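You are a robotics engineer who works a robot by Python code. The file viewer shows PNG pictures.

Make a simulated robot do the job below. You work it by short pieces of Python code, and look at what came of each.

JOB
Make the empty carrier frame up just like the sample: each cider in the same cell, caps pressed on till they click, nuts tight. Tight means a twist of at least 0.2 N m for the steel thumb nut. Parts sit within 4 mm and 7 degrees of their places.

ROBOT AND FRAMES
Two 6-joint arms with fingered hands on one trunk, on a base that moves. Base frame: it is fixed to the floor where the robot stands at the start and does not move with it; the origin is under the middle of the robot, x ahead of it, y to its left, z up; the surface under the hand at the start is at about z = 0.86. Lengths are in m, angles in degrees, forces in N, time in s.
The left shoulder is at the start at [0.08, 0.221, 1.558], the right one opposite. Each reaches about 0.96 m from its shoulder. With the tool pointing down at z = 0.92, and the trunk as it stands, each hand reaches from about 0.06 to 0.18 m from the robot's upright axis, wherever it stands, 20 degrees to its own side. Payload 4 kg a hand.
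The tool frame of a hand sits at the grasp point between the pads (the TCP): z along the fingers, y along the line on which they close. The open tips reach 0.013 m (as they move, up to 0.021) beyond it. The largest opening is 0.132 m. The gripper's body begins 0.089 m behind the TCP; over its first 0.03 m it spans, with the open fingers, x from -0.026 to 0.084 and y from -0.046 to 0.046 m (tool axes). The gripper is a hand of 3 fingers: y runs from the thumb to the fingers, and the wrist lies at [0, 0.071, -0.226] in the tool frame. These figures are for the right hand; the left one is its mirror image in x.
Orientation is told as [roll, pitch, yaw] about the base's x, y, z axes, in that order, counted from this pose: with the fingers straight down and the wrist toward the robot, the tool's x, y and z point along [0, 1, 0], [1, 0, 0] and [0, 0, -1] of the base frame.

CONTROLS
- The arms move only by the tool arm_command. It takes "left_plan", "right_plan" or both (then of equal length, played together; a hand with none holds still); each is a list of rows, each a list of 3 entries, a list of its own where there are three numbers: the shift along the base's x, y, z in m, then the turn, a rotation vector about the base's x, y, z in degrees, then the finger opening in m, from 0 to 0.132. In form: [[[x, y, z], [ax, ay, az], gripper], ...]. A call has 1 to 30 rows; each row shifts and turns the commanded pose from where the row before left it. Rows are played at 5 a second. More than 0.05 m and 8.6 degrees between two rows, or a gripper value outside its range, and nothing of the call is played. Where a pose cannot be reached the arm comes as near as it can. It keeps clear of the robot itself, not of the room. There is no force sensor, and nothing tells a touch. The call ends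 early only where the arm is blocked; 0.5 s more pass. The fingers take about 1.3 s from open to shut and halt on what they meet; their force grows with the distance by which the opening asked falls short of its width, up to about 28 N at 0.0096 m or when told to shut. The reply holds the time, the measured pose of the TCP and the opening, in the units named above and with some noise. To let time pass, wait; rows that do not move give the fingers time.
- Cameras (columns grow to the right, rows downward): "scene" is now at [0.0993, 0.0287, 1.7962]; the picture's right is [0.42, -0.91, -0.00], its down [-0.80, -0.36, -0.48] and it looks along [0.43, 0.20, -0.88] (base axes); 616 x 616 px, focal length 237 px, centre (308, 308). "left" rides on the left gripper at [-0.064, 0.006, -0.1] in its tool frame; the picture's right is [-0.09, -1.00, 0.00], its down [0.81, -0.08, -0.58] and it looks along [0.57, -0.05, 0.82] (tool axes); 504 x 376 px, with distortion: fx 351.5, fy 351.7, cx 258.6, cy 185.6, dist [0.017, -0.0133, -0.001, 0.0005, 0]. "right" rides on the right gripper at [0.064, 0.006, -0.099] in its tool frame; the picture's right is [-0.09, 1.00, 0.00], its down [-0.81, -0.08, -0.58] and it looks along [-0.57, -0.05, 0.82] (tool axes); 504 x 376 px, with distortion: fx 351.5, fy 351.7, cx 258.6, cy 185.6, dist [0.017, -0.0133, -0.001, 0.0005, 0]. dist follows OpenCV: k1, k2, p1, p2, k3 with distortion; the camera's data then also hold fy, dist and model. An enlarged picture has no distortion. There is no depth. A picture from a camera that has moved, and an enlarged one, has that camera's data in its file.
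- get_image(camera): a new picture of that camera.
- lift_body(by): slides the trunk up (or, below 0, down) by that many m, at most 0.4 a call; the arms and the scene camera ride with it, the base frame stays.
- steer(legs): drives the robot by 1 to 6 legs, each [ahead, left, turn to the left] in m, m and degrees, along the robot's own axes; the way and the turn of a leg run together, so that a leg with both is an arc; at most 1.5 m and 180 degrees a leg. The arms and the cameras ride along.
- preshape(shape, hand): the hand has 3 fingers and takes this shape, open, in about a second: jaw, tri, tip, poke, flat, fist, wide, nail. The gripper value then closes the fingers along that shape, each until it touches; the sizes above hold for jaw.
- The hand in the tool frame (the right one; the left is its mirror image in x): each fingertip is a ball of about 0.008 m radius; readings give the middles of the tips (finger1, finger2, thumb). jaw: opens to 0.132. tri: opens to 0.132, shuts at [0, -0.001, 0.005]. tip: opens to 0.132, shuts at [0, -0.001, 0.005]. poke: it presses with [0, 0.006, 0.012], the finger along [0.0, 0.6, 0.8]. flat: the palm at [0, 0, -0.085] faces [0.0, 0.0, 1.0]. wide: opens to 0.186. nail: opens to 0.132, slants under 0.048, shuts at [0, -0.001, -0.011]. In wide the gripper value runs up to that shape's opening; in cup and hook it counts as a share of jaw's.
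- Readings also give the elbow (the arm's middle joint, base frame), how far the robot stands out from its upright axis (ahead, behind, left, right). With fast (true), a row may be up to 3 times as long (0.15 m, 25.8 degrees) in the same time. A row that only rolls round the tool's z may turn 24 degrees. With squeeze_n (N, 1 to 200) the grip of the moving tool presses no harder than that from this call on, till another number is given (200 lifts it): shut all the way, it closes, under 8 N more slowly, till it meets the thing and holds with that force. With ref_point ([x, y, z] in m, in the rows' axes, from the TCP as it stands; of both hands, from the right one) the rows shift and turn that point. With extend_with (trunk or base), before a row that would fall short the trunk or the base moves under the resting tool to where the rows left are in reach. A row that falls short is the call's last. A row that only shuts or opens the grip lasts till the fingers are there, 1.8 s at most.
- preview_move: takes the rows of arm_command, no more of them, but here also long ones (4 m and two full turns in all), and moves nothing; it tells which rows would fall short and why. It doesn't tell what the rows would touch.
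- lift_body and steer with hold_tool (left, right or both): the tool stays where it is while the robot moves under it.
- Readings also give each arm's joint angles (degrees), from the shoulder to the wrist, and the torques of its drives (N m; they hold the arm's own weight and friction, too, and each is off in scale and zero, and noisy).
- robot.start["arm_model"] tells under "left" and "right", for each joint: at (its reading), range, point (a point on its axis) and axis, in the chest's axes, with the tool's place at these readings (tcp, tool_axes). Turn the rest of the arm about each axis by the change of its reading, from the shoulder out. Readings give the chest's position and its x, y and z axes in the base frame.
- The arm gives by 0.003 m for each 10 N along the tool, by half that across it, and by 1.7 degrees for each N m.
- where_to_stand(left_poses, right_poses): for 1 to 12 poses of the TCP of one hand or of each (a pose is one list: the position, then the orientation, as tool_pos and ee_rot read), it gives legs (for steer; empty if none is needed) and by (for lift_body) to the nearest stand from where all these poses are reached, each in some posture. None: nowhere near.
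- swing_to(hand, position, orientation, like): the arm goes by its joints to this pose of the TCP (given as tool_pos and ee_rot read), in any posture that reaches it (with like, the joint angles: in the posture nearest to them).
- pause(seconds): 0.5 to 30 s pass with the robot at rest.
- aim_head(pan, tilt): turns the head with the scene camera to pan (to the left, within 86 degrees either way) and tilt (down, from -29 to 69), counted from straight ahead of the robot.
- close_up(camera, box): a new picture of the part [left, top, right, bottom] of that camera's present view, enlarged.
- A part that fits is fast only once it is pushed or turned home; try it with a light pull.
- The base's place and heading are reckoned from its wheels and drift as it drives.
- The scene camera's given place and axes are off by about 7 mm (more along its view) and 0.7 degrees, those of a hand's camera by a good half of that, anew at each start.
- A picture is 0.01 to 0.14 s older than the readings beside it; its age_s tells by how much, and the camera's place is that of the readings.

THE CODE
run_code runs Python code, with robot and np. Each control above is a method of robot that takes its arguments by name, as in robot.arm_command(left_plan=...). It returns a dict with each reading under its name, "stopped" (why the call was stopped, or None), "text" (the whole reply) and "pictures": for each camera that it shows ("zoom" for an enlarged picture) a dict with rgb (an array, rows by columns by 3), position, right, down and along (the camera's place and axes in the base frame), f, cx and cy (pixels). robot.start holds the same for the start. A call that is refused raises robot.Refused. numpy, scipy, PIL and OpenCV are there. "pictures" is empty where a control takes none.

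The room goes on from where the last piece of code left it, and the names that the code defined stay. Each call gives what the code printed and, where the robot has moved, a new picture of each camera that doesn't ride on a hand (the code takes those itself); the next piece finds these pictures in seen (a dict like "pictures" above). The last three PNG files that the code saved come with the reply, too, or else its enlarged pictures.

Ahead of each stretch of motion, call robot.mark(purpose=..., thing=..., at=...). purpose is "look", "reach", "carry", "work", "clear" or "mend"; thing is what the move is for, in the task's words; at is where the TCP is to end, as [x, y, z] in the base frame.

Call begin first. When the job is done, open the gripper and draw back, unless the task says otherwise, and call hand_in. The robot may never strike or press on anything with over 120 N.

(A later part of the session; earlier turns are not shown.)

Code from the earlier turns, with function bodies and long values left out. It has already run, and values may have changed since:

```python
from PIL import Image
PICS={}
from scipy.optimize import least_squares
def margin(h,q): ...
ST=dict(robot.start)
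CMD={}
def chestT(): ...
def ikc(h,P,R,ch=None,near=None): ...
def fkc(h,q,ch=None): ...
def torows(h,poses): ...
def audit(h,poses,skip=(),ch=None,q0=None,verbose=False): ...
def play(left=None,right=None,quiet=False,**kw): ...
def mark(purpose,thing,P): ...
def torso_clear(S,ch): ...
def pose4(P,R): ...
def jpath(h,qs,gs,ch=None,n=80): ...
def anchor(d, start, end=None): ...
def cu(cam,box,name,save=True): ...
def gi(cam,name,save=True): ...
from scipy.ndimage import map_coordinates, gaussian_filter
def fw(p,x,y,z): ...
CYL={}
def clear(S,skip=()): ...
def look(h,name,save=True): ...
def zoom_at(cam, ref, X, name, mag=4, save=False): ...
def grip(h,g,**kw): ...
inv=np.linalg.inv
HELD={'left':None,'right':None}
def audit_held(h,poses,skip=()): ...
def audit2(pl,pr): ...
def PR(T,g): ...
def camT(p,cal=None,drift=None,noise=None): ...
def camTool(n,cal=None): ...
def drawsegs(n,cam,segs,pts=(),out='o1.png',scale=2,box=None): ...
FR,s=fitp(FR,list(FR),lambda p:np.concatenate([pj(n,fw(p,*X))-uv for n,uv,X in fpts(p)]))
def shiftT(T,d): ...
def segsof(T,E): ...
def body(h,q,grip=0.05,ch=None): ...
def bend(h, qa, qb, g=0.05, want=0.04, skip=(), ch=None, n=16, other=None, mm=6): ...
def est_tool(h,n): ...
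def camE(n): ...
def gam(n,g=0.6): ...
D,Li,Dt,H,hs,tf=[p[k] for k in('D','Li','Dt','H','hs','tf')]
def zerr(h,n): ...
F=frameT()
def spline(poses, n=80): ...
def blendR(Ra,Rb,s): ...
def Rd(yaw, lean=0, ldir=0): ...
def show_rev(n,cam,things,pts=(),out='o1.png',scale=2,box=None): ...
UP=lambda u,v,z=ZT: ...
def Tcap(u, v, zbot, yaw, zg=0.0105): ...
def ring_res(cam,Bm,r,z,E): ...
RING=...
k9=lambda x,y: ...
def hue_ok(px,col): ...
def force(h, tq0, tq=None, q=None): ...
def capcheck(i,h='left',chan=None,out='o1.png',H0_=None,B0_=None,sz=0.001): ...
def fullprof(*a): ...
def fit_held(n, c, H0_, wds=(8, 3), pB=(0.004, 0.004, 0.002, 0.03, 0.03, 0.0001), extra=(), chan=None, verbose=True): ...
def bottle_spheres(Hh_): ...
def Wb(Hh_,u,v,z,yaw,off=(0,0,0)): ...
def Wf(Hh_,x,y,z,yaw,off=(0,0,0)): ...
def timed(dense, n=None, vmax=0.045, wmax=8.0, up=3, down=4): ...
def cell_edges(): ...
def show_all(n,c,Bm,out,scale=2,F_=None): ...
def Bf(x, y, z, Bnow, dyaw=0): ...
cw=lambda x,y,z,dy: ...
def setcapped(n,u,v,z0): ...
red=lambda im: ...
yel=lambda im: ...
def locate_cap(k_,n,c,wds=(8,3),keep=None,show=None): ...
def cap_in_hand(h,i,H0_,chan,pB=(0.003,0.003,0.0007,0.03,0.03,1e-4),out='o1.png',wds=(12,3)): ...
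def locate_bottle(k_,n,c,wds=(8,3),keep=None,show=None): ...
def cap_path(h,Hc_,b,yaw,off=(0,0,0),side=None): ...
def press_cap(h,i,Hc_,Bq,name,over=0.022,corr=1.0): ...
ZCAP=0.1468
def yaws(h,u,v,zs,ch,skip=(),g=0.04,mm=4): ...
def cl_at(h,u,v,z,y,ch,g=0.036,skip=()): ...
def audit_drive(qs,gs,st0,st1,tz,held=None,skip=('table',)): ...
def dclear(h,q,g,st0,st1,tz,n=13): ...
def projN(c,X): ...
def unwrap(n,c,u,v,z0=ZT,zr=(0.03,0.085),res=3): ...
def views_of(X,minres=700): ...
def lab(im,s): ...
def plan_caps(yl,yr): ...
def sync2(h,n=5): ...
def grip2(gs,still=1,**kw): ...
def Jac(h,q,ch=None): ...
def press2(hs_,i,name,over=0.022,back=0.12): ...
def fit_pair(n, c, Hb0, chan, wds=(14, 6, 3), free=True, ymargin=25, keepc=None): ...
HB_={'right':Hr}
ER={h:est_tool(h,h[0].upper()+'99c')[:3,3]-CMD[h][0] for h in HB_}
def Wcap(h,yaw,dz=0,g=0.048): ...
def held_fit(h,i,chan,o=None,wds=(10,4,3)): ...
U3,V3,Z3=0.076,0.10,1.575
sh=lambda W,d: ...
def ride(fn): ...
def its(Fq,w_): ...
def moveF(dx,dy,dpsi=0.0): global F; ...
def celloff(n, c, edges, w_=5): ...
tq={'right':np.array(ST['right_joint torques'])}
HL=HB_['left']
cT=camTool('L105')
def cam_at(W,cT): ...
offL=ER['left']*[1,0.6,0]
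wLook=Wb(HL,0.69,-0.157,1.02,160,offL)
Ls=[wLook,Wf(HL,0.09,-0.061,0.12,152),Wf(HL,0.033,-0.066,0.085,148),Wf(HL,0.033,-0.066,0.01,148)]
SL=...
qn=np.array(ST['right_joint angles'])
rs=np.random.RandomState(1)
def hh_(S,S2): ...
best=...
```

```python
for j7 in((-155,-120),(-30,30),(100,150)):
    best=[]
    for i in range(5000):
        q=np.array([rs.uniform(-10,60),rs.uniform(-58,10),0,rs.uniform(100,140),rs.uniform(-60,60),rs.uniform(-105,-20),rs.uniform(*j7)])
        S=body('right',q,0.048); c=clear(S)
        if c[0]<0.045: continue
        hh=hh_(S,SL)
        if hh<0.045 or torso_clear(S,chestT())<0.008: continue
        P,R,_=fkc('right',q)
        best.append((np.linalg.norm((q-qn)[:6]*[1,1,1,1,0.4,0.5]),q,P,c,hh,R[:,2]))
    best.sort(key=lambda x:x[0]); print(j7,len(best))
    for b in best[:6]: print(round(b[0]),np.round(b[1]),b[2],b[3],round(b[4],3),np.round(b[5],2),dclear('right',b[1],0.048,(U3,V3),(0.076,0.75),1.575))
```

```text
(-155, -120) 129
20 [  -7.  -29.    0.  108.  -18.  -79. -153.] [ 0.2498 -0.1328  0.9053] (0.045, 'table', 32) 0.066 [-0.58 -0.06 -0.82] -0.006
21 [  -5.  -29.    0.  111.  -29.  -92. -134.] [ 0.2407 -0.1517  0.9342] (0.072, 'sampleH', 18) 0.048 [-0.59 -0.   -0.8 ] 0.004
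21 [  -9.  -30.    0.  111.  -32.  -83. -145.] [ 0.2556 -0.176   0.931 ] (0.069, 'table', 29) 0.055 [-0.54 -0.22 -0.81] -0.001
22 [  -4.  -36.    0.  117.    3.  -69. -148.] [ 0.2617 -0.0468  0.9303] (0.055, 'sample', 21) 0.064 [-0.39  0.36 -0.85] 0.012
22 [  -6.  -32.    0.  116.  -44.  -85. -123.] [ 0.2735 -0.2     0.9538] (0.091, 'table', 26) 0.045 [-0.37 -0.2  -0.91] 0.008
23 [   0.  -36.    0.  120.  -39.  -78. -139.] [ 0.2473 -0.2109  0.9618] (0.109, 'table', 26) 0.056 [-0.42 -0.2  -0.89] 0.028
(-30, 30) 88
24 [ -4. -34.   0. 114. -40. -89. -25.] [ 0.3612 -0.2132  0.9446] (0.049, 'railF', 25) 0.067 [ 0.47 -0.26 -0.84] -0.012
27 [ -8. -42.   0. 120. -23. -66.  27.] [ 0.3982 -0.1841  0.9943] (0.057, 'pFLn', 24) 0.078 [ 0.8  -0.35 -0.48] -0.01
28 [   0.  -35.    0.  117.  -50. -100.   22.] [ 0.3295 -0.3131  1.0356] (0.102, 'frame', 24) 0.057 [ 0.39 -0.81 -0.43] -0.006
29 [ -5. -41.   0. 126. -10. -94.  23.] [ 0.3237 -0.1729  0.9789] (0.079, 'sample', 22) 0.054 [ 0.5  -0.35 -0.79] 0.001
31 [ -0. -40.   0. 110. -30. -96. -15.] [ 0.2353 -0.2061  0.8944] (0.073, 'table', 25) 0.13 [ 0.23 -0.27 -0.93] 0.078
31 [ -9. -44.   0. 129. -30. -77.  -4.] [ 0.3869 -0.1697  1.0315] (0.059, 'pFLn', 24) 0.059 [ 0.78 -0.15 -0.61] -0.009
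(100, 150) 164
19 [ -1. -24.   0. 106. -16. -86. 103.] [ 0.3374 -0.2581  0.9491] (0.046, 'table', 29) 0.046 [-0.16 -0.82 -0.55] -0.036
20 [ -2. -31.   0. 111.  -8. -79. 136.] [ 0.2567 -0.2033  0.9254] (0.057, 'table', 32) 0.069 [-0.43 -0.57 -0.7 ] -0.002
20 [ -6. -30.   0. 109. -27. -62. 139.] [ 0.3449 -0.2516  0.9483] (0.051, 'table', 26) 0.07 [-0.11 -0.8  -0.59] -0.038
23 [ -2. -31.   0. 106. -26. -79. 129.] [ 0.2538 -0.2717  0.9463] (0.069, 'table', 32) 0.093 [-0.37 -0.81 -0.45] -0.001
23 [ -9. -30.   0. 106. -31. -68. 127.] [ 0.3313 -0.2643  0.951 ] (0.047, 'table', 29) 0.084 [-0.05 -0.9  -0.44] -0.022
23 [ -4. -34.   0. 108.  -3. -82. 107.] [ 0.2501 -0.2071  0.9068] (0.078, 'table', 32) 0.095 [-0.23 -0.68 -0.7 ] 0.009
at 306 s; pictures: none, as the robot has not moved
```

```python
res_={}
for j7 in((-158,-110),(-60,60),(100,158)):
    best=[]
    for i in range(9000):
        q=np.array([rs.uniform(-15,60),rs.uniform(-55,10),0,rs.uniform(120,141),rs.uniform(-70,70),rs.uniform(-105,-10),rs.uniform(*j7)])
        P,R,_=fkc('right',q)
        if P[2]<1.1 and P[0]>0.3 or P[2]<0.98: continue
        S=body('right',q,0.048); c=clear(S)
        if c[0]<0.04: continue
        hh=hh_(S,SL)
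        if hh<0.035 or torso_clear(S,chestT())<0.006: continue
        dc=dclear('right',q,0.048,(U3,V3),(0.076,0.75),1.575)
        if dc<0.03: continue
        best.append((np.linalg.norm((q-qn)[:6]*[1,1,1,1,0.4,0.5]),q,P,c,hh,R[:,2],dc))
    best.sort(key=lambda x:x[0]); print(j7,len(best)); res_[j7]=best
    for b in best[:6]: print(round(b[0]),np.round(b[1]),b[2],b[3],round(b[4],3),np.round(b[5],2),b[6])
```

```text
(-158, -110) 113
28 [  -0.  -39.    0.  128.  -40.  -86. -146.] [ 0.2178 -0.2169  1.0122] (0.149, 'sampleH', 18) 0.039 [-0.5  -0.23 -0.83] 0.068
30 [  -5.  -40.    0.  128.  -19. -103. -127.] [ 0.1704 -0.1073  1.004 ] (0.142, 'sample', 21) 0.039 [-0.59  0.23 -0.78] 0.092
31 [  -1.  -38.    0.  122.  -56.  -99. -118.] [ 0.194  -0.2425  1.0104] (0.133, 'sampleH', 18) 0.053 [-0.5  -0.28 -0.82] 0.086
31 [   1.  -43.    0.  124.  -47.  -85. -134.] [ 0.1756 -0.2338  0.9926] (0.156, 'sample', 18) 0.079 [-0.53 -0.27 -0.81] 0.091
31 [  -8.  -39.    0.  124.  -67.  -75. -154.] [ 0.2702 -0.2964  1.0659] (0.132, 'side', 26) 0.047 [-0.32 -0.75 -0.58] 0.052
32 [  -7.  -45.    0.  129.    2.  -60. -135.] [ 0.2719 -0.0259  0.9871] (0.064, 'sample', 29) 0.063 [-0.16  0.47 -0.87] 0.036
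(-60, 60) 56
30 [  2. -37.   0. 124. -63. -90.  46.] [ 0.3455 -0.3449  1.1468] (0.088, 'side', 26) 0.045 [ 0.41 -0.91  0.03] 0.046
31 [  -8.  -42.    0.  126.  -15. -104.   51.] [ 0.2652 -0.2262  0.9988] (0.113, 'sample', 22) 0.055 [ 0.23 -0.68 -0.7 ] 0.053
33 [-12. -42.   0. 126. -54. -92.  53.] [ 0.3432 -0.3001  1.1202] (0.134, 'side', 26) 0.056 [ 0.52 -0.85 -0.08] 0.043
34 [ -3. -44.   0. 131.   5. -98.  52.] [ 0.2756 -0.1603  0.9945] (0.085, 'sample', 22) 0.052 [ 0.26 -0.42 -0.87] 0.049
35 [ -3. -44.   0. 124. -68. -77.  48.] [ 0.3647 -0.3135  1.1537] (0.114, 'side', 26) 0.078 [ 0.65 -0.76  0.1 ] 0.05
36 [ -10.  -43.    0.  126.  -55. -101.   59.] [ 0.293  -0.3192  1.1307] (0.117, 'side', 26) 0.062 [ 0.34 -0.94 -0.04] 0.063
(100, 158) 136
24 [  0. -35.   0. 121. -30. -96. 112.] [ 0.2377 -0.2938  1.0463] (0.12, 'sampleH', 18) 0.039 [-0.35 -0.88 -0.32] 0.037
24 [ -1. -37.   0. 123. -14. -94. 138.] [ 0.2025 -0.2234  1.0034] (0.121, 'sample', 20) 0.044 [-0.56 -0.61 -0.57] 0.051
26 [ -1. -38.   0. 122. -49. -78. 131.] [ 0.2674 -0.3285  1.0891] (0.11, 'side', 24) 0.054 [-0.26 -0.96 -0.15] 0.049
26 [-10. -40.   0. 127. -22. -80. 117.] [ 0.2912 -0.2496  1.0336] (0.119, 'sample', 20) 0.038 [-0.05 -0.85 -0.53] 0.044
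27 [ -3. -39.   0. 124. -46. -84. 157.] [ 0.2169 -0.297   1.0661] (0.137, 'sampleH', 18) 0.05 [-0.51 -0.78 -0.35] 0.065
27 [  4. -40.   0. 127. -32. -82. 109.] [ 0.2561 -0.3093  1.0607] (0.12, 'side', 24) 0.054 [-0.18 -0.92 -0.35] 0.062
at 306 s; pictures: none, as the robot has not moved
```

```python
qp=np.array([-5,-42,0,126,-58,-88,52.]); Pp,Rp,_=fkc('right',qp); S=body('right',qp,0.048); print(Pp,Rp[:,2],clear(S),hh_(S,SL),torso_clear(S,chestT()),dclear('right',qp,0.048,(U3,V3),(0.076,0.75),1.575))
Pr,Rr,_=CMD['right']
up1=(Pr+[-0.001,-0.001,0.03],Rr,0.038); up2=(Pr+[-0.022,-0.022,0.07],Rr,0.042)
qa=ikc('right',up2[0],up2[1],near=qn); qs=bend('right',qa,qp,g=0.048,want=0.045)
dr=spline([tuple(CMD['right']),up1,up2],30)+anchor(jpath('right',qs,np.linspace(0.042,0.048,len(qs))),up2,(Pp,Rp,0.048))[1:]
pr=timed(dr,vmax=0.045,wmax=8.3,up=3,down=3); audit('right',pr,verbose=True)
Pl,Rl,_=CMD['left']; dl=spline([(Pl,Rl,0.0),Wb(HL,0.708,0.02,1.062,192,offL),Wb(HL,0.70,-0.09,1.035,170,offL),wLook]); pl_=timed(dl,vmax=0.028,wmax=6,up=4,down=4); pl=[tuple(CMD['left'])]*(len(pr)-len(pl_))+pl_; audit('left',pl); audit_held('left',pl); audit2(pl,pr)
```

```text
[ 0.3384 -0.3203  1.1366] [ 0.4927 -0.8702 -0.0131] (0.113, 'side', 26) 0.05931356540239032 0.014810476096115223 0.051
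0 [ 0.4911 -0.1218  1.0423] [  -4.  -14.    0.  122.  -17.  -72. -155.] (-0.0, 'pFLn', 24)
1 [ 0.49   -0.1229  1.0639] [  -4.  -14.    0.  125.  -16.  -76. -156.] (0.016, 'pFLn', 25)
2 [ 0.4781 -0.1348  1.0911] [  -1.  -14.    0.  130.  -15.  -80. -159.] (0.042, 'pFLn', 26)
3 [ 0.4653 -0.1422  1.0987] [   0.  -16.    0.  133.  -15.  -81. -156.] (0.05, 'pFLn', 26)
4 [ 0.4601 -0.1402  1.0949] [   0.  -17.    0.  133.  -18.  -82. -148.] (0.046, 'pFLn', 26)
5 [ 0.4564 -0.1389  1.0919] [   0.  -18.    0.  134.  -20.  -82. -140.] (0.044, 'pFLn', 26)
6 [ 0.4539 -0.1381  1.0898] [   0.  -19.    0.  134.  -22.  -83. -132.] (0.044, 'pFLn', 26)
7 [ 0.4524 -0.1379  1.0886] [   0.  -21.    0.  134.  -24.  -83. -123.] (0.044, 'pFLn', 26)
8 [ 0.4519 -0.1383  1.0884] [  -0.  -22.    0.  135.  -26.  -84. -115.] (0.046, 'pFLn', 26)
9 [ 0.4522 -0.1396  1.0888] [  -0.  -23.    0.  135.  -28.  -84. -107.] (0.048, 'frame', 25)
10 [ 0.453  -0.142   1.0899] [ -0. -25.   0. 136. -29. -84. -98.] (0.046, 'frame', 25)
11 [ 0.4543 -0.1456  1.0908] [ -0. -26.   0. 136. -31. -85. -90.] (0.044, 'frame', 25)
12 [ 0.4558 -0.1509  1.0918] [ -0. -27.   0. 136. -32. -85. -81.] (0.045, 'frame', 25)
13 [ 0.4572 -0.1579  1.0919] [ -0. -28.   0. 136. -33. -85. -73.] (0.045, 'pFLn', 24)
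14 [ 0.4586 -0.1667  1.0917] [ -0. -29.   0. 136. -34. -85. -64.] (0.045, 'pFLn', 24)
15 [ 0.459  -0.1775  1.0901] [ -0. -30.   0. 135. -36. -85. -55.] (0.045, 'pFLn', 24)
16 [ 0.4586 -0.1901  1.0878] [ -0. -31.   0. 134. -37. -85. -46.] (0.047, 'pFLn', 24)
17 [ 0.4566 -0.2042  1.085 ] [  0. -31.   0. 133. -39. -86. -38.] (0.053, 'pFLn', 24)
18 [ 0.4529 -0.2194  1.0821] [  0. -32.   0. 131. -40. -86. -29.] (0.059, 'frame', 26)
19 [ 0.447  -0.2351  1.0799] [  0. -33.   0. 130. -42. -86. -19.] (0.057, 'frame', 26)
20 [ 0.4389 -0.2508  1.0793] [ -0. -33.   0. 128. -44. -86. -10.] (0.052, 'frame', 25)
21 [ 0.4285 -0.2657  1.0809] [ -0. -34.   0. 127. -46. -86.  -0.] (0.052, 'frame', 25)
22 [ 0.4157 -0.2793  1.0852] [ -1. -35.   0. 126. -49. -86.   9.] (0.057, 'frame', 24)
23 [ 0.4011 -0.2912  1.0929] [ -2. -36.   0. 125. -51. -86.  19.] (0.069, 'frame', 24)
24 [ 0.3849 -0.3015  1.1033] [ -2. -38.   0. 125. -53. -87.  28.] (0.088, 'frame', 24)
25 [ 0.367  -0.31    1.1157] [ -3. -39.   0. 125. -55. -87.  38.] (0.111, 'frame', 24)
26 [ 0.3529 -0.3156  1.1257] [ -4. -41.   0. 126. -56. -88.  45.] (0.117, 'side', 26)
27 [ 0.3433 -0.3188  1.1329] [ -5. -42.   0. 126. -57. -88.  50.] (0.114, 'side', 26)
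28 [ 0.3384 -0.3203  1.1366] [ -5. -42.   0. 126. -58. -88.  52.] (0.113, 'side', 26)
right 29 rows; joint margin (np.float64(10.8), 12) max dq 9.6 clear ((-0.0, 'pFLn', 24), 0) q end [ -5. -42.   0. 126. -58. -88.  52.]
left 29 rows; joint margin (np.float64(15.0), 13) max dq 4.6 clear ((0.053, 'shelf', 18), 0) q end [ -44.   51.    0.   51.  -17.  -66. -154.]
left held clear ((0.094, 'pBLn', 9), 26) [0.157, 0.157, 0.157, 0.157, 0.157, 0.157, 0.157, 0.157, 0.155, 0.149, 0.14, 0.117, 0.099, 0.094, 0.094]
hand to hand [0.181 0.177 0.185 0.196 0.198 0.2   0.202 0.204 0.206 0.209 0.211 0.213 0.215 0.218 0.217 0.215 0.21  0.204 0.196 0.19  0.186 0.183 0.181 0.179
 0.178 0.179 0.181 0.182 0.183]
at 306 s; pictures: none, as the robot has not moved
```

```python
up1=(Pr+[-0.001,0.0002,0.03],Rr,0.038)
dr=spline([tuple(CMD['right']),up1,up2],30)+anchor(jpath('right',qs,np.linspace(0.042,0.048,len(qs))),up2,(Pp,Rp,0.048))[1:]
pr=timed(dr,vmax=0.045,wmax=8.3,up=3,down=3); pl=[tuple(CMD['left'])]*(len(pr)-len(pl_))+pl_
tx=robot.preview_move(left_plan=torows('left',pl),right_plan=torows('right',pr))['text']; print(len(pr),tx[:100]); assert tx.startswith('every row')
mark('carry','apple cider',Wf(HL,0.033,-0.066,0.01,148)[0]); r=play(left=pl,right=pr)
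look('left','L110',True); cu('left',[70,0,230,120],'L110y',True); cu('left',[120,0,400,240],'L110z',False)
cE=camE('L110y'); Image.fromarray(np.vstack([np.roll(unwrap('L110y',cE,*CYL[k_][:2],z0=0.8735,zr=(0.045,0.08)),540,1) for k_ in('pBL','pBM')])).save('o1.png')
```

```text
29 every row is in reach
left fingertips at the last pose, as now bent (base frame): [[0.69, -0.003, 1.
left P [ 0.6905 -0.1585  1.1783] rpy [  0.   -0.6 160. ] err mm [-1.3 -3.4 -1.4] rot [ 0.2  0.1 -0. ] grip 0.0246 q [-44.0, 50.9, 0.0, 52.2, -16.6, -66.9, -153.8] tq [0.18, 20.79, -0.01, 8.42, -0.34, 0.43, 0.06]
right P [ 0.3362 -0.3236  1.1372] rpy [-88.2 -53.9  27.9] err mm [-2.2 -3.3  0.6] rot [ 0.2  0.3 -0.2] grip 0.0474 q [-4.7, -42.7, 0.0, 126.5, -57.9, -87.9, 52.2] tq [-3.09, -2.88, -0.24, 7.6, -1.66, -0.59, 0.13]
L110 tcp [ 0.6904 -0.1586  1.1801] err mm [-1.4 -3.5  0.4] rot [0.06 0.07 0.03]
at 312 s; pictures: scene, L110.png, L110y.png, o1.png
```

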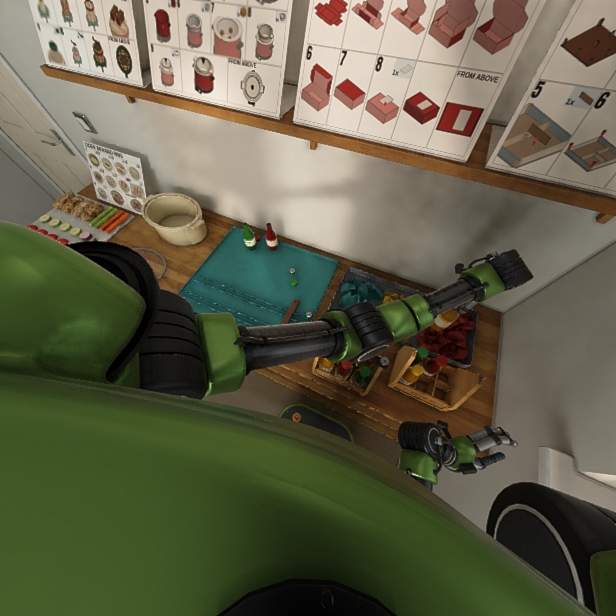

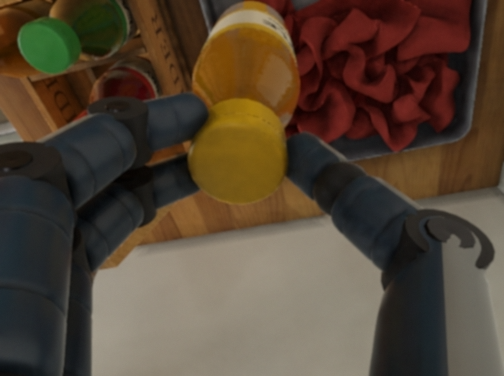

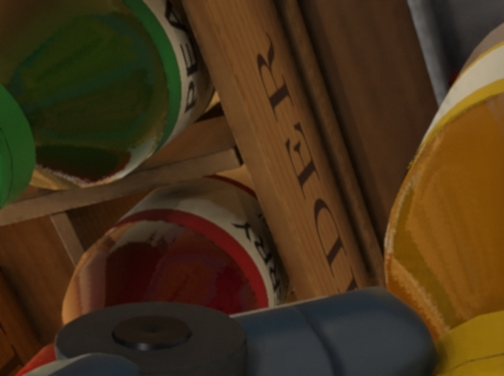

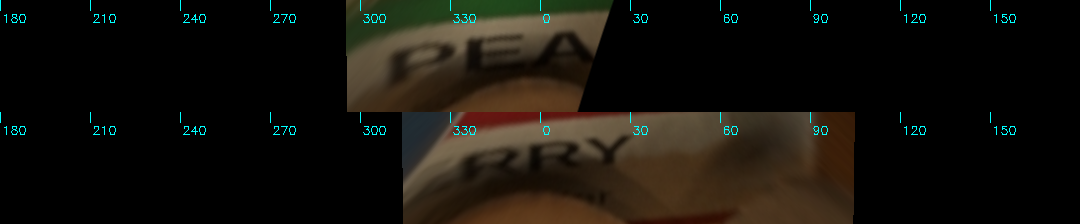

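```python
n_='L110y'; rows=[]
def fit_ring_xy(n,c,u,v,z0,az,zr=0.075):
    # place of a standing bottle from the upper edge of its white band
    B_=UP(u,v,z0)
    for wd in(12,5,3):
        im=PICS[n]['rgb'].astype(float); wch=im.min(2); pts=[]
        for a in np.radians(np.linspace(*az,25)):
            p=projN(c,(B_@[RING[0]*np.cos(a),RING[0]*np.sin(a),zr,1])[:3]); q=projN(c,(B_@[RING[0]*np.cos(a),RING[0]*np.sin(a),zr+0.002,1])[:3]); d=(q-p)/np.linalg.norm(q-p); s=np.arange(-wd,wd+0.01,0.25)
            pr_=map_coordinates(wch,[p[1]+s*d[1],p[0]+s*d[0]],order=1,mode='nearest'); g_=-gaussian_filter(pr_,3,order=1); pts.append(p+d*s[g_.argmax()])
        pts=np.array(pts); s_=least_squares(lambda x:np.r_[ring_res(c,shiftT(B_,[x[0],x[1],0]),RING[0],zr,pts),x/0.004],np.zeros(2),loss='soft_l1',x_scale=0.001,diff_step=None,jac=lambda x:np.array([(np.r_[ring_res(c,shiftT(B_,[*(x+1e-5*e),0]),RING[0],zr,pts),(x+1e-5*e)/0.004]-np.r_[ring_res(c,shiftT(B_,[*x,0]),RING[0],zr,pts),x/0.004])/1e-5 for e in np.eye(2)]).T); B_=shiftT(B_,[*s_.x,0])
    print('moved',np.round((B_[:2,3]-[u,v])*1000,1),'res',round(float(np.median(np.abs(s_.fun))),2)); return B_
for k_,az in(('pBL',(-60,15)),('pBM',(-20,80))):
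    B_=fit_ring_xy(n_,cE,*CYL[k_][:2],0.8735,az); rows.append(np.roll(unwrap(gam(n_,0.6),cE,*B_[:2,3],z0=0.8735,zr=(0.045,0.08)),540,1)[:,300:900])
Image.fromarray(np.vstack(rows)).resize((1200,448)).save('o1.png')
Hq2,zq,E=fit_pair('L110z',camTool('L110z'),HL,yel,wds=(5,3,2),free=False); show_rev(gam('L110z',0.7),camTool('L110z'),[(fullprof(),Hq2)],pts=E,out='o2.png',scale=1.5)
cE2=camE('L110'); drawsegs(gam('L110',0.6),cE2,segsof(F,cell_edges()),out='o3.png',scale=2);
```

```text
moved [-0.8 -1.3] res 0.06
moved [-1.4 -3. ] res 0.08
L110z foot in hand [-0.0006 -0.      0.1599] axis [ 0.0081  0.0105 -0.9999] cap at 0.1468 +- 0.0 res [0.26, 0.55, 0.24, 0.19]
at 312 s; pictures: o1.png, o2.png, o3.png
```

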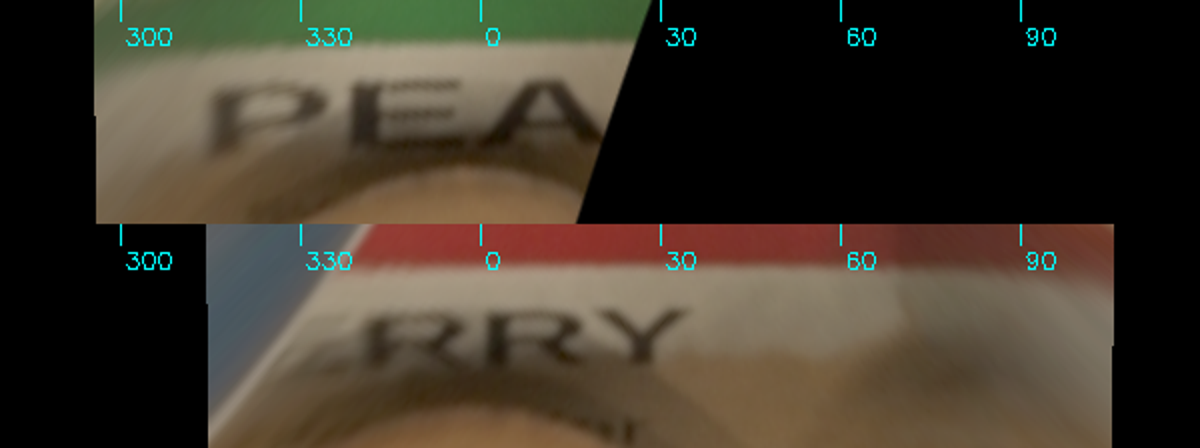

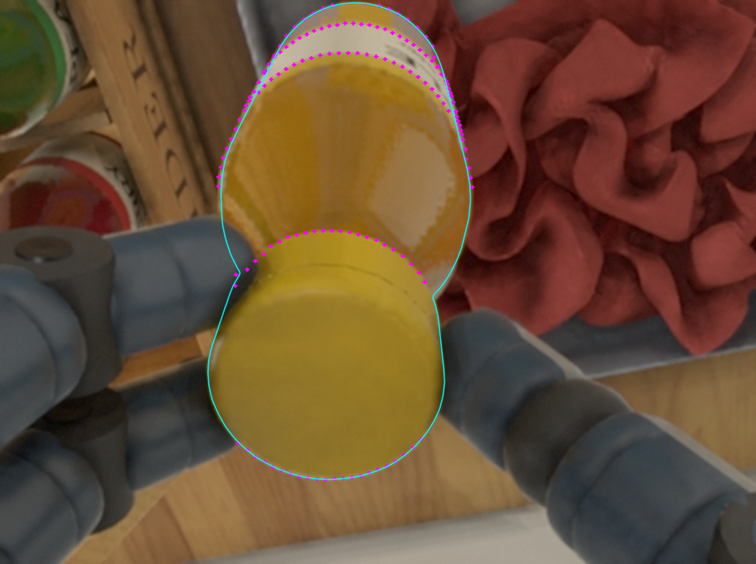

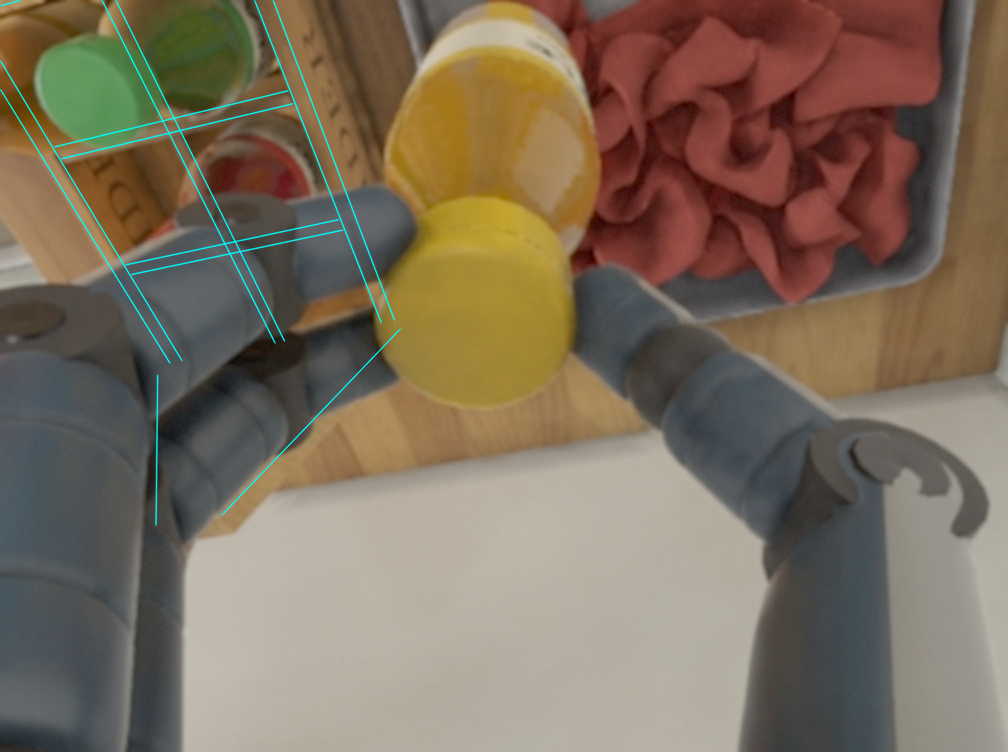

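```python
HB_['left']=HL=Hq2; HELD['left']=bottle_spheres(HL); z=0.072
celloff('L110y',cE,[('rail in',(0.063,-0.02,z),(0.063,0.07,z),0),('cd l',(0.035,0.036,z),(0.06,0.036,z),1),('cd r',(0.04,0.030,z),(0.06,0.030,z),1)],w_=8)
off=est_tool('left','L110')[:3,3]-CMD['left'][0]; off[2]=0; print(off)
dl=spline([tuple(CMD['left']),Wf(HL,0.135,-0.035,0.142,155,off),Wf(HL,0.085,-0.0605,0.118,151,off),Wf(HL,0.045,-0.0625,0.096,149,off),Wf(HL,0.034,-0.063,0.085,148.4,off)],160)
pl=timed(dl,vmax=0.027,wmax=5,up=3,down=4); audit('left',pl); audit_held('left',pl); audit2(pl,[tuple(CMD['right'])])
tx=robot.preview_move(left_plan=torows('left',pl+[Wf(HL,0.033,-0.066,0.04,148.4,off),Wf(HL,0.033,-0.066,0.007,148.4,off)]))['text']; print(tx[:100]); assert tx.startswith('every row')
r=play(left=pl); look('left','L111',False); cu('left',[100,0,400,224],'L111y',False); TW=est_tool('left','L111')
Hq2,zq,E=fit_pair('L111y',camTool('L111y'),HL,yel,wds=(6,3,2),free=False); Bh=TW@Hq2; print((inv(F)@Bh)[:3,2:].T)
show_all(gam('L111y',0.6),camE('L111y'),Bh,'o1.png')
gi('scene','S111',False); zoom_at('scene','S111',fw(FR,0.02,-0.05,0.11),'S111y',mag=7); show_all(gam('S111y',0.8),camT('S111y'),Bh,'o2.png',scale=1.5)
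```

```text
rail in -0.1 spread 0.28 | cd l -1.7 spread 0.6 | cd r -1.7 spread 0.38 | 
[-0.0014 -0.0034  0.    ]
left 12 rows; joint margin (np.float64(18.1), 0) max dq 5.1 clear ((0.029, 'frame', 24), 11) q end [ -57.   45.    0.   50.  -18.  -60. -150.]
left held clear ((0.005, 'pBM', 7), 10) [0.094, 0.089, 0.082, 0.072, 0.059, 0.045, 0.03, 0.014, 0.009, 0.006, 0.005, 0.005]
hand to hand [0.181 0.182 0.182 0.182 0.177 0.163 0.146 0.127 0.111 0.101 0.094 0.091]
every row is in reach
left fingertips at the last pose, as now bent (base frame): [[0.578, -0.122, 1
left P [ 0.5541 -0.253   1.1095] rpy [  0.6  -0.7 148.7] err mm [-1.  -3.9  1.1] rot [-0.1  0.2  0.3] grip 0.0246 q [-57.4, 45.8, 0.0, 49.9, -18.6, -60.6, -149.2] tq [0.52, 19.62, -0.25, 8.42, -0.43, 0.34, 0.0]
L111 tcp [ 0.5529 -0.2525  1.1085] err mm [-2.2 -3.4  0. ] rot [0.05 0.11 0.15]
L111y foot in hand [-0.0004 -0.0002  0.1598] axis [ 0.0068  0.0121 -0.9999] cap at 0.1468 +- 0.0 res [0.2, 0.37, 0.4, 0.2]
[[ 0.0016  0.0022  1.    ]
 [ 0.0334 -0.0635  0.0857]]
at 315 s; pictures: scene, o1.png, o2.png
```

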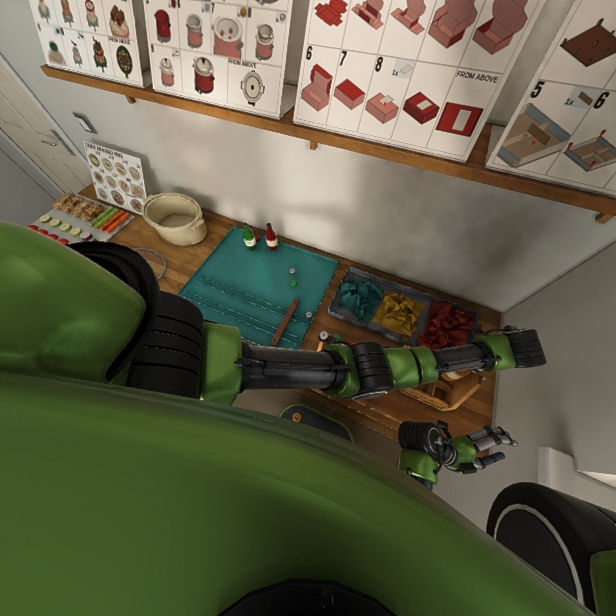

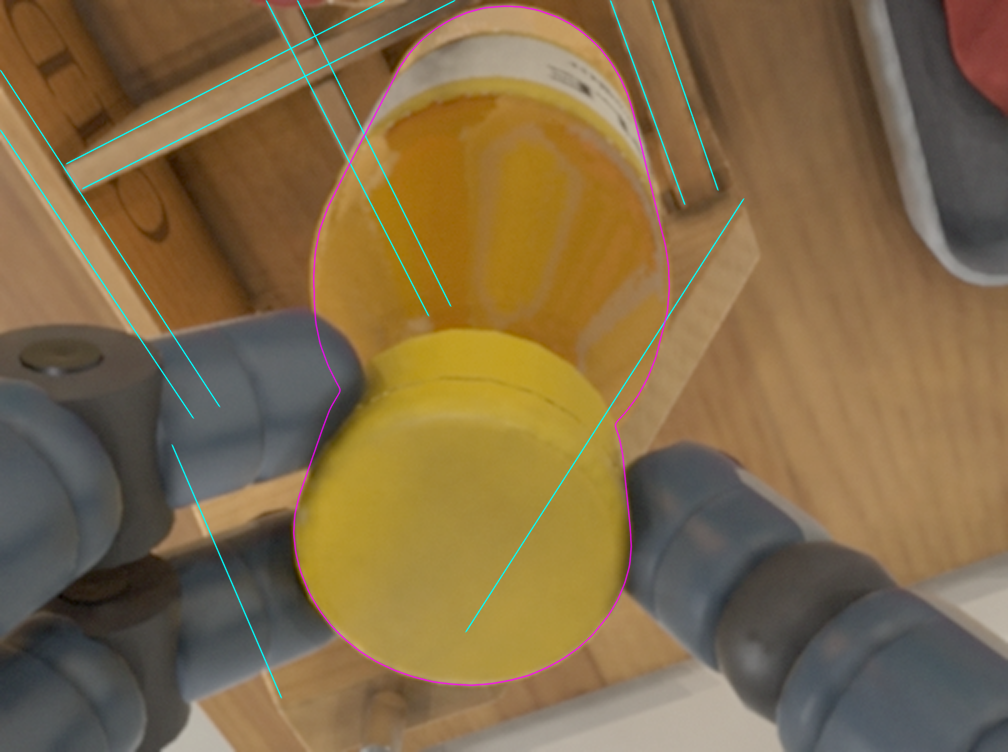

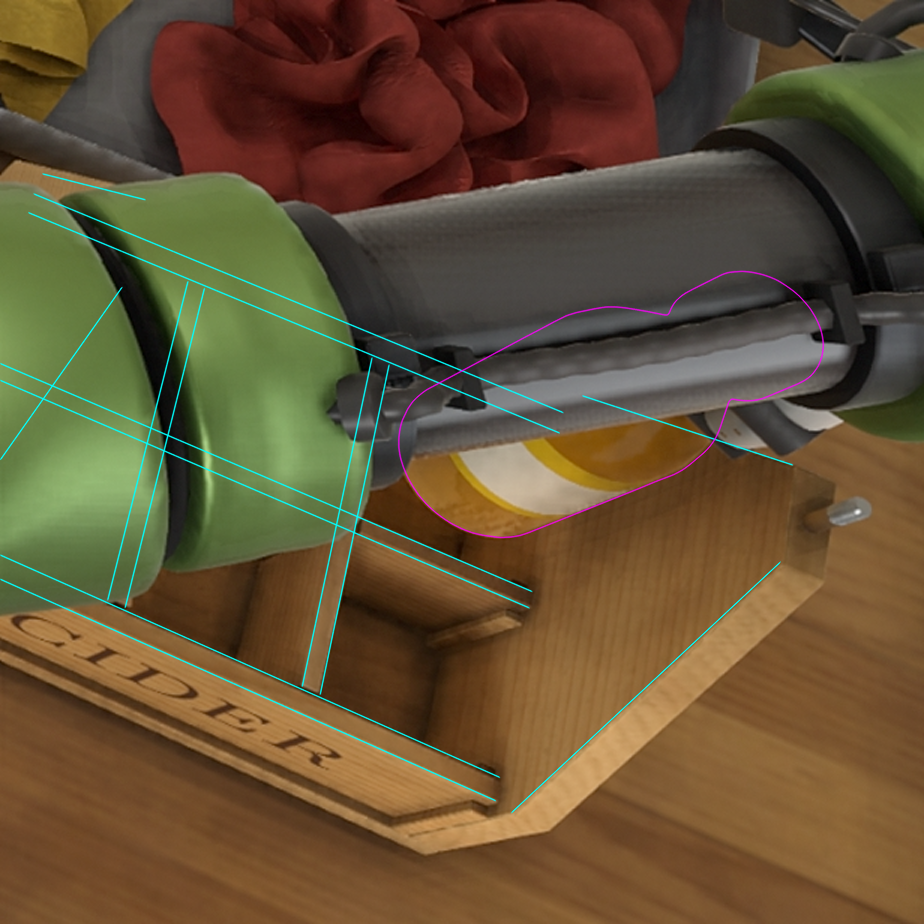

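```python
celloff('L111y',camE('L111y'),[('rail in',(0.063,-0.06,z),(0.063,-0.088,z),0),('rail out',(0.071,-0.06,z),(0.071,-0.09,z),0),('long f',(-0.003,-0.038,z),(-0.003,-0.052,z),0),('long b',(0.003,-0.038,z),(0.003,-0.05,z),0),('cd r',(-0.055,-0.036,z),(-0.008,-0.036,z),1),('cd r2',(0.006,-0.036,z),(0.025,-0.036,z),1),('wall',(D,-Li,hs),(D-0.02,-Li,hs+0.02*(H-hs)/(D-Dt)),1)],w_=5)
HB_['left']=HL=Hq2; off=TW[:3,3]-CMD['left'][0]; off[2]=0.0005; print(off)
pl=[Wf(HL,0.0335,y,z_,148.4,off) for y,z_ in((-0.0652,0.083),(-0.066,0.079),(-0.066,0.074),(-0.066,0.068),(-0.066,0.063))]
tq['left']=np.array(ST['left_joint torques']); r=play(left=pl,quiet=True); e=zerr('left','L112'); print(e-off,force('left',tq['left']))
cu('left',[100,0,400,224],'L112y',False); TW=est_tool('left','L112'); Hq2,zq,E=fit_pair('L112y',camTool('L112y'),HL,yel,wds=(5,3,2),free=False); print((inv(F)@TW@Hq2)[:3,2:].T)
show_all(gam('L112y',0.6),camE('L112y'),TW@Hq2,'o1.png',scale=1.5)
```

```text
rail in -0.6 spread 0.14 | rail out -0.4 spread 0.16 | long f -0.6 spread 0.07 | long b -1.0 spread 0.04 | cd r -1.1 spread 0.37 | cd r2 -1.9 spread 0.05 | wall -2.0 spread 0.19 | 
[-0.0016 -0.0036  0.0005]
L112 tcp [ 0.5526 -0.2567  1.0862] err mm [-2.2 -4.7  0.4] rot [-0.05  0.07  0.23]
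[-0.0001 -0.0011  0.0001] [-0.4  0.4 -0. ]
L112y foot in hand [-0.0017  0.0001  0.1597] axis [ 0.0155  0.0108 -0.9998] cap at 0.1468 +- 0.0 res [0.25, 0.51, 0.65, 0.37]
[[-0.0013 -0.0074  1.    ]
 [ 0.0336 -0.0659  0.0631]]
at 317 s; pictures: scene, o1.png
```

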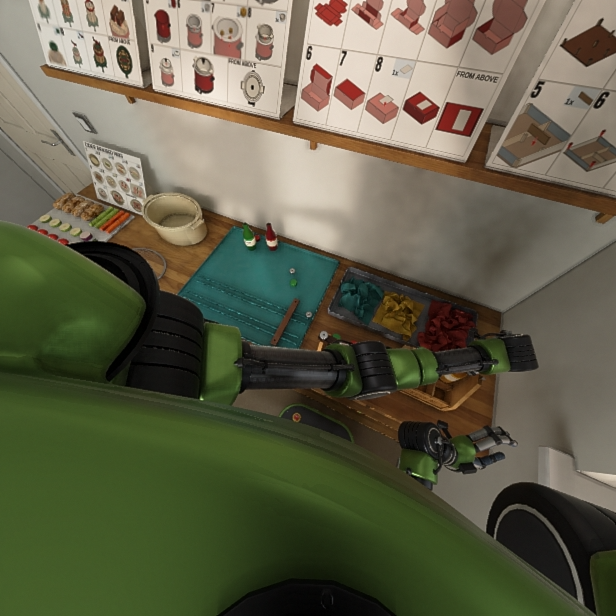

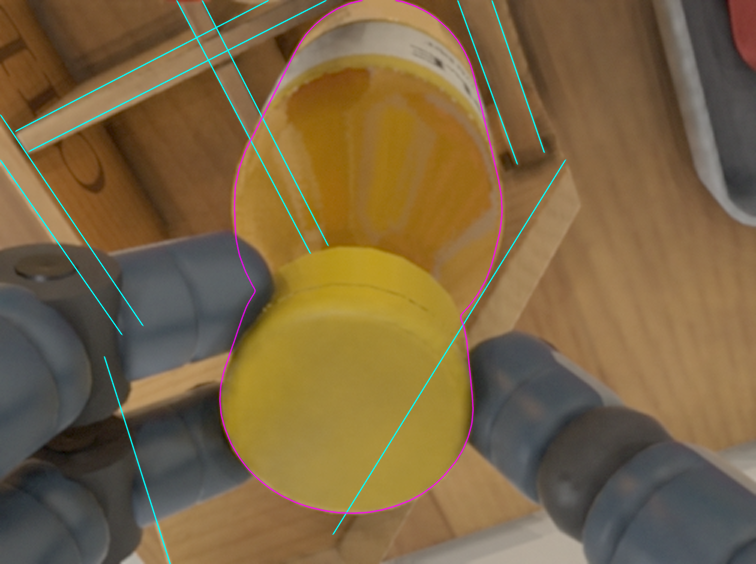

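```python
off=TW[:3,3]-CMD['left'][0]; off[2]=0.0
pl=[Wf(HL,0.0328,-0.0672,z_,148.4,off) for z_ in(0.054,0.041,0.028,0.018,0.012,0.0085)]; assert audit('left',pl) is not None
r=play(left=pl,quiet=True); e=zerr('left','L113'); print(e-off,force('left',tq['left'])); TW=est_tool('left','L113'); print((inv(F)@TW@HL)[:3,2:].T)
assert (inv(F)@TW@HL)[2,3]<0.0125
mark('clear','apple cider',CMD['left'][0]+[0,0,0.03]); grip('left',0.042); look('left','L114',False)
setcapped('pBR',*fw(FR,0.0328,-0.0672,0.010)); HELD['left']=None
show_all(gam('L114',0.6),camE('L114'),UP(*fw(FR,0.0328,-0.0672,0.010)),'o1.png',scale=1.8)
ER['left']=est_tool('left','L114')[:3,3]-CMD['left'][0]; print(ER['left'])
u,v,_=fw(FR,0.0325,-0.0015,0); gT=PR(shiftT(Tcap(u,v,0.8735+ZCAP-0.001,165),-ER['left']*[1,1,0]),0.046); Pl,Rl,_=CMD['left']
dl=spline([(Pl,Rl,0.042),(Pl+[0,0.0005,0.022],Rl,0.042),((Pl+gT[0])/2+[0,0,0.036],blendR(Rl,gT[1],0.6),0.046),(gT[0]+[0,-0.001,0.022],gT[1],0.046),gT],120)
pl=timed(dl,vmax=0.02,wmax=5,up=1,down=2); audit('left',pl,verbose=True)
```

```text
left 6 rows; joint margin (np.float64(24.4), 5) max dq 4.0 clear ((0.016, 'pBMn', 28), 5) q end [ -57.   51.    0.   26.  -24.  -43. -142.]
L113 tcp [ 0.5539 -0.2558  1.0345] err mm [-0.3 -3.8  2.6] rot [-0.06  0.1   0.25]
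[0.0011 0.001  0.0028] [-0.1  0.4  1.4]
[[ 0.0014  0.0013  1.    ]
 [ 0.0336 -0.0664  0.0113]]
clock 319.5 grip 0.0405 [[-0.0124, 0.0292, 0.0051], [0.0118, 0.0283, 0.0051], [0.0004, -0.0297, 0.0041]]
L114 tcp [ 0.553  -0.2562  1.033 ] err mm [-1.1 -4.1  1.2] rot [-0.07  0.13  0.3 ]
[-0.0009 -0.0039  0.0014]
0 [ 0.5542 -0.252   1.0411] [ -57.   50.    0.   30.  -22.  -46. -143.] (0.002, 'pBRn', 24)
1 [ 0.5542 -0.25    1.0572] [ -57.   48.    0.   37.  -22.  -50. -143.] (0.009, 'pBRn', 24)
2 [ 0.5542 -0.2352  1.0658] [ -57.   45.    0.   44.  -23.  -56. -141.] (0.018, 'pBMn', 25)
3 [ 0.5542 -0.2175  1.069 ] [ -56.   42.    0.   50.  -25.  -61. -138.] (0.018, 'pBMn', 25)
4 [ 0.5541 -0.1995  1.0647] [ -56.   39.    0.   55.  -25.  -64. -137.] (0.015, 'pBMn', 25)
5 [ 0.5541 -0.1878  1.0528] [ -55.   37.    0.   55.  -27.  -64. -134.] (0.008, 'pBMn', 24)
6 [ 0.5541 -0.1872  1.0405] [ -55.   38.    0.   53.  -27.  -62. -132.] (0.004, 'pBMn', 24)
7 [ 0.5541 -0.1872  1.0343] [ -55.   38.    0.   52.  -28.  -61. -132.] (0.004, 'pBMn', 24)
left 8 rows; joint margin (np.float64(28.4), 0) max dq 7.7 clear ((0.002, 'pBRn', 24), 0) q end [ -55.   38.    0.   52.  -28.  -61. -132.]
at 320 s; pictures: scene, o1.png
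```

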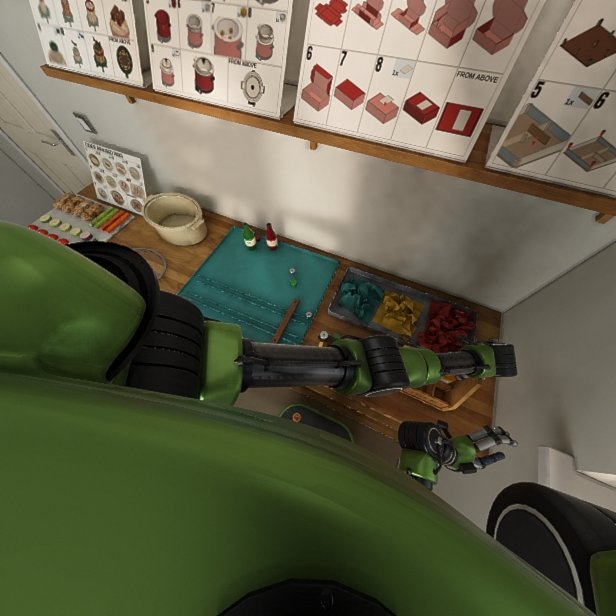

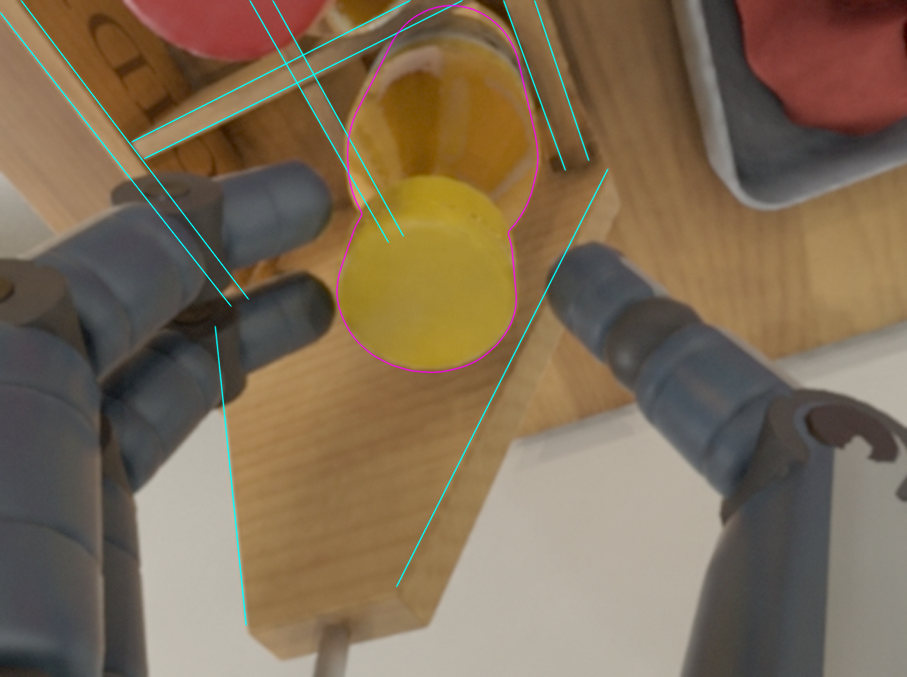

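```python
ty=Rl[:,1]*[1,1,0]*0.002
dl=spline([(Pl,Rl,0.042),(Pl+ty*0.7+[0,0,0.008],Rl,0.042),(Pl+ty+[0,0,0.024],Rl,0.042),((Pl+gT[0])/2+[0,0,0.038],blendR(Rl,gT[1],0.6),0.046),(gT[0]+[0,0,0.024],gT[1],0.046),gT],120)
pl=timed(dl,vmax=0.02,wmax=5,up=2,down=3); audit('left',pl)
mark('reach','berry cider',gT[0]); r=play(left=pl); look('left','L115',False); cu('left',[100,0,400,224],'L115y',False); TW=est_tool('left','L115')
Hq2,zq,E=fit_pair('L115y',camTool('L115y'),inv(TW)@UP(u,v,0.8735),red,wds=(10,5,3),free=False); print('cap in hand',(Hq2@UP(0,0,ZCAP))[:3,3],(inv(F)@TW@Hq2@UP(0,0,ZCAP))[:3,3]); show_rev(gam('L115y',0.6),camTool('L115y'),[(fullprof(),Hq2)],pts=E,out='o1.png',scale=1.5)
```

```text
left 9 rows; joint margin (np.float64(27.3), 1) max dq 7.2 clear ((0.003, 'pBRn', 24), 0) q end [ -55.   38.    0.   52.  -28.  -61. -132.]
left P [ 0.5537 -0.191   1.035 ] rpy [  0.2  -1.6 165. ] err mm [-0.4 -3.8  0.7] rot [-0.2  0.1  0. ] grip 0.0445 q [-55.8, 37.7, 0.0, 52.4, -27.6, -62.1, -131.6] tq [0.56, 16.97, -0.08, 6.42, -0.5, 0.22, 0.11]
L115 tcp [ 0.5534 -0.1909  1.0362] err mm [-0.7 -3.7  1.9] rot [-0.22  0.01 -0.01]
L115y foot in hand [-0.0008 -0.0033  0.1614] axis [ 0.0076  0.0253 -0.9997] cap at 0.1468 +- 0.0 res [0.25, 0.49, 1.18, 0.43]
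cap in hand [0.0004 0.0005 0.0146] [ 0.033  -0.0018  0.1575]
at 322 s; pictures: scene, o1.png
```

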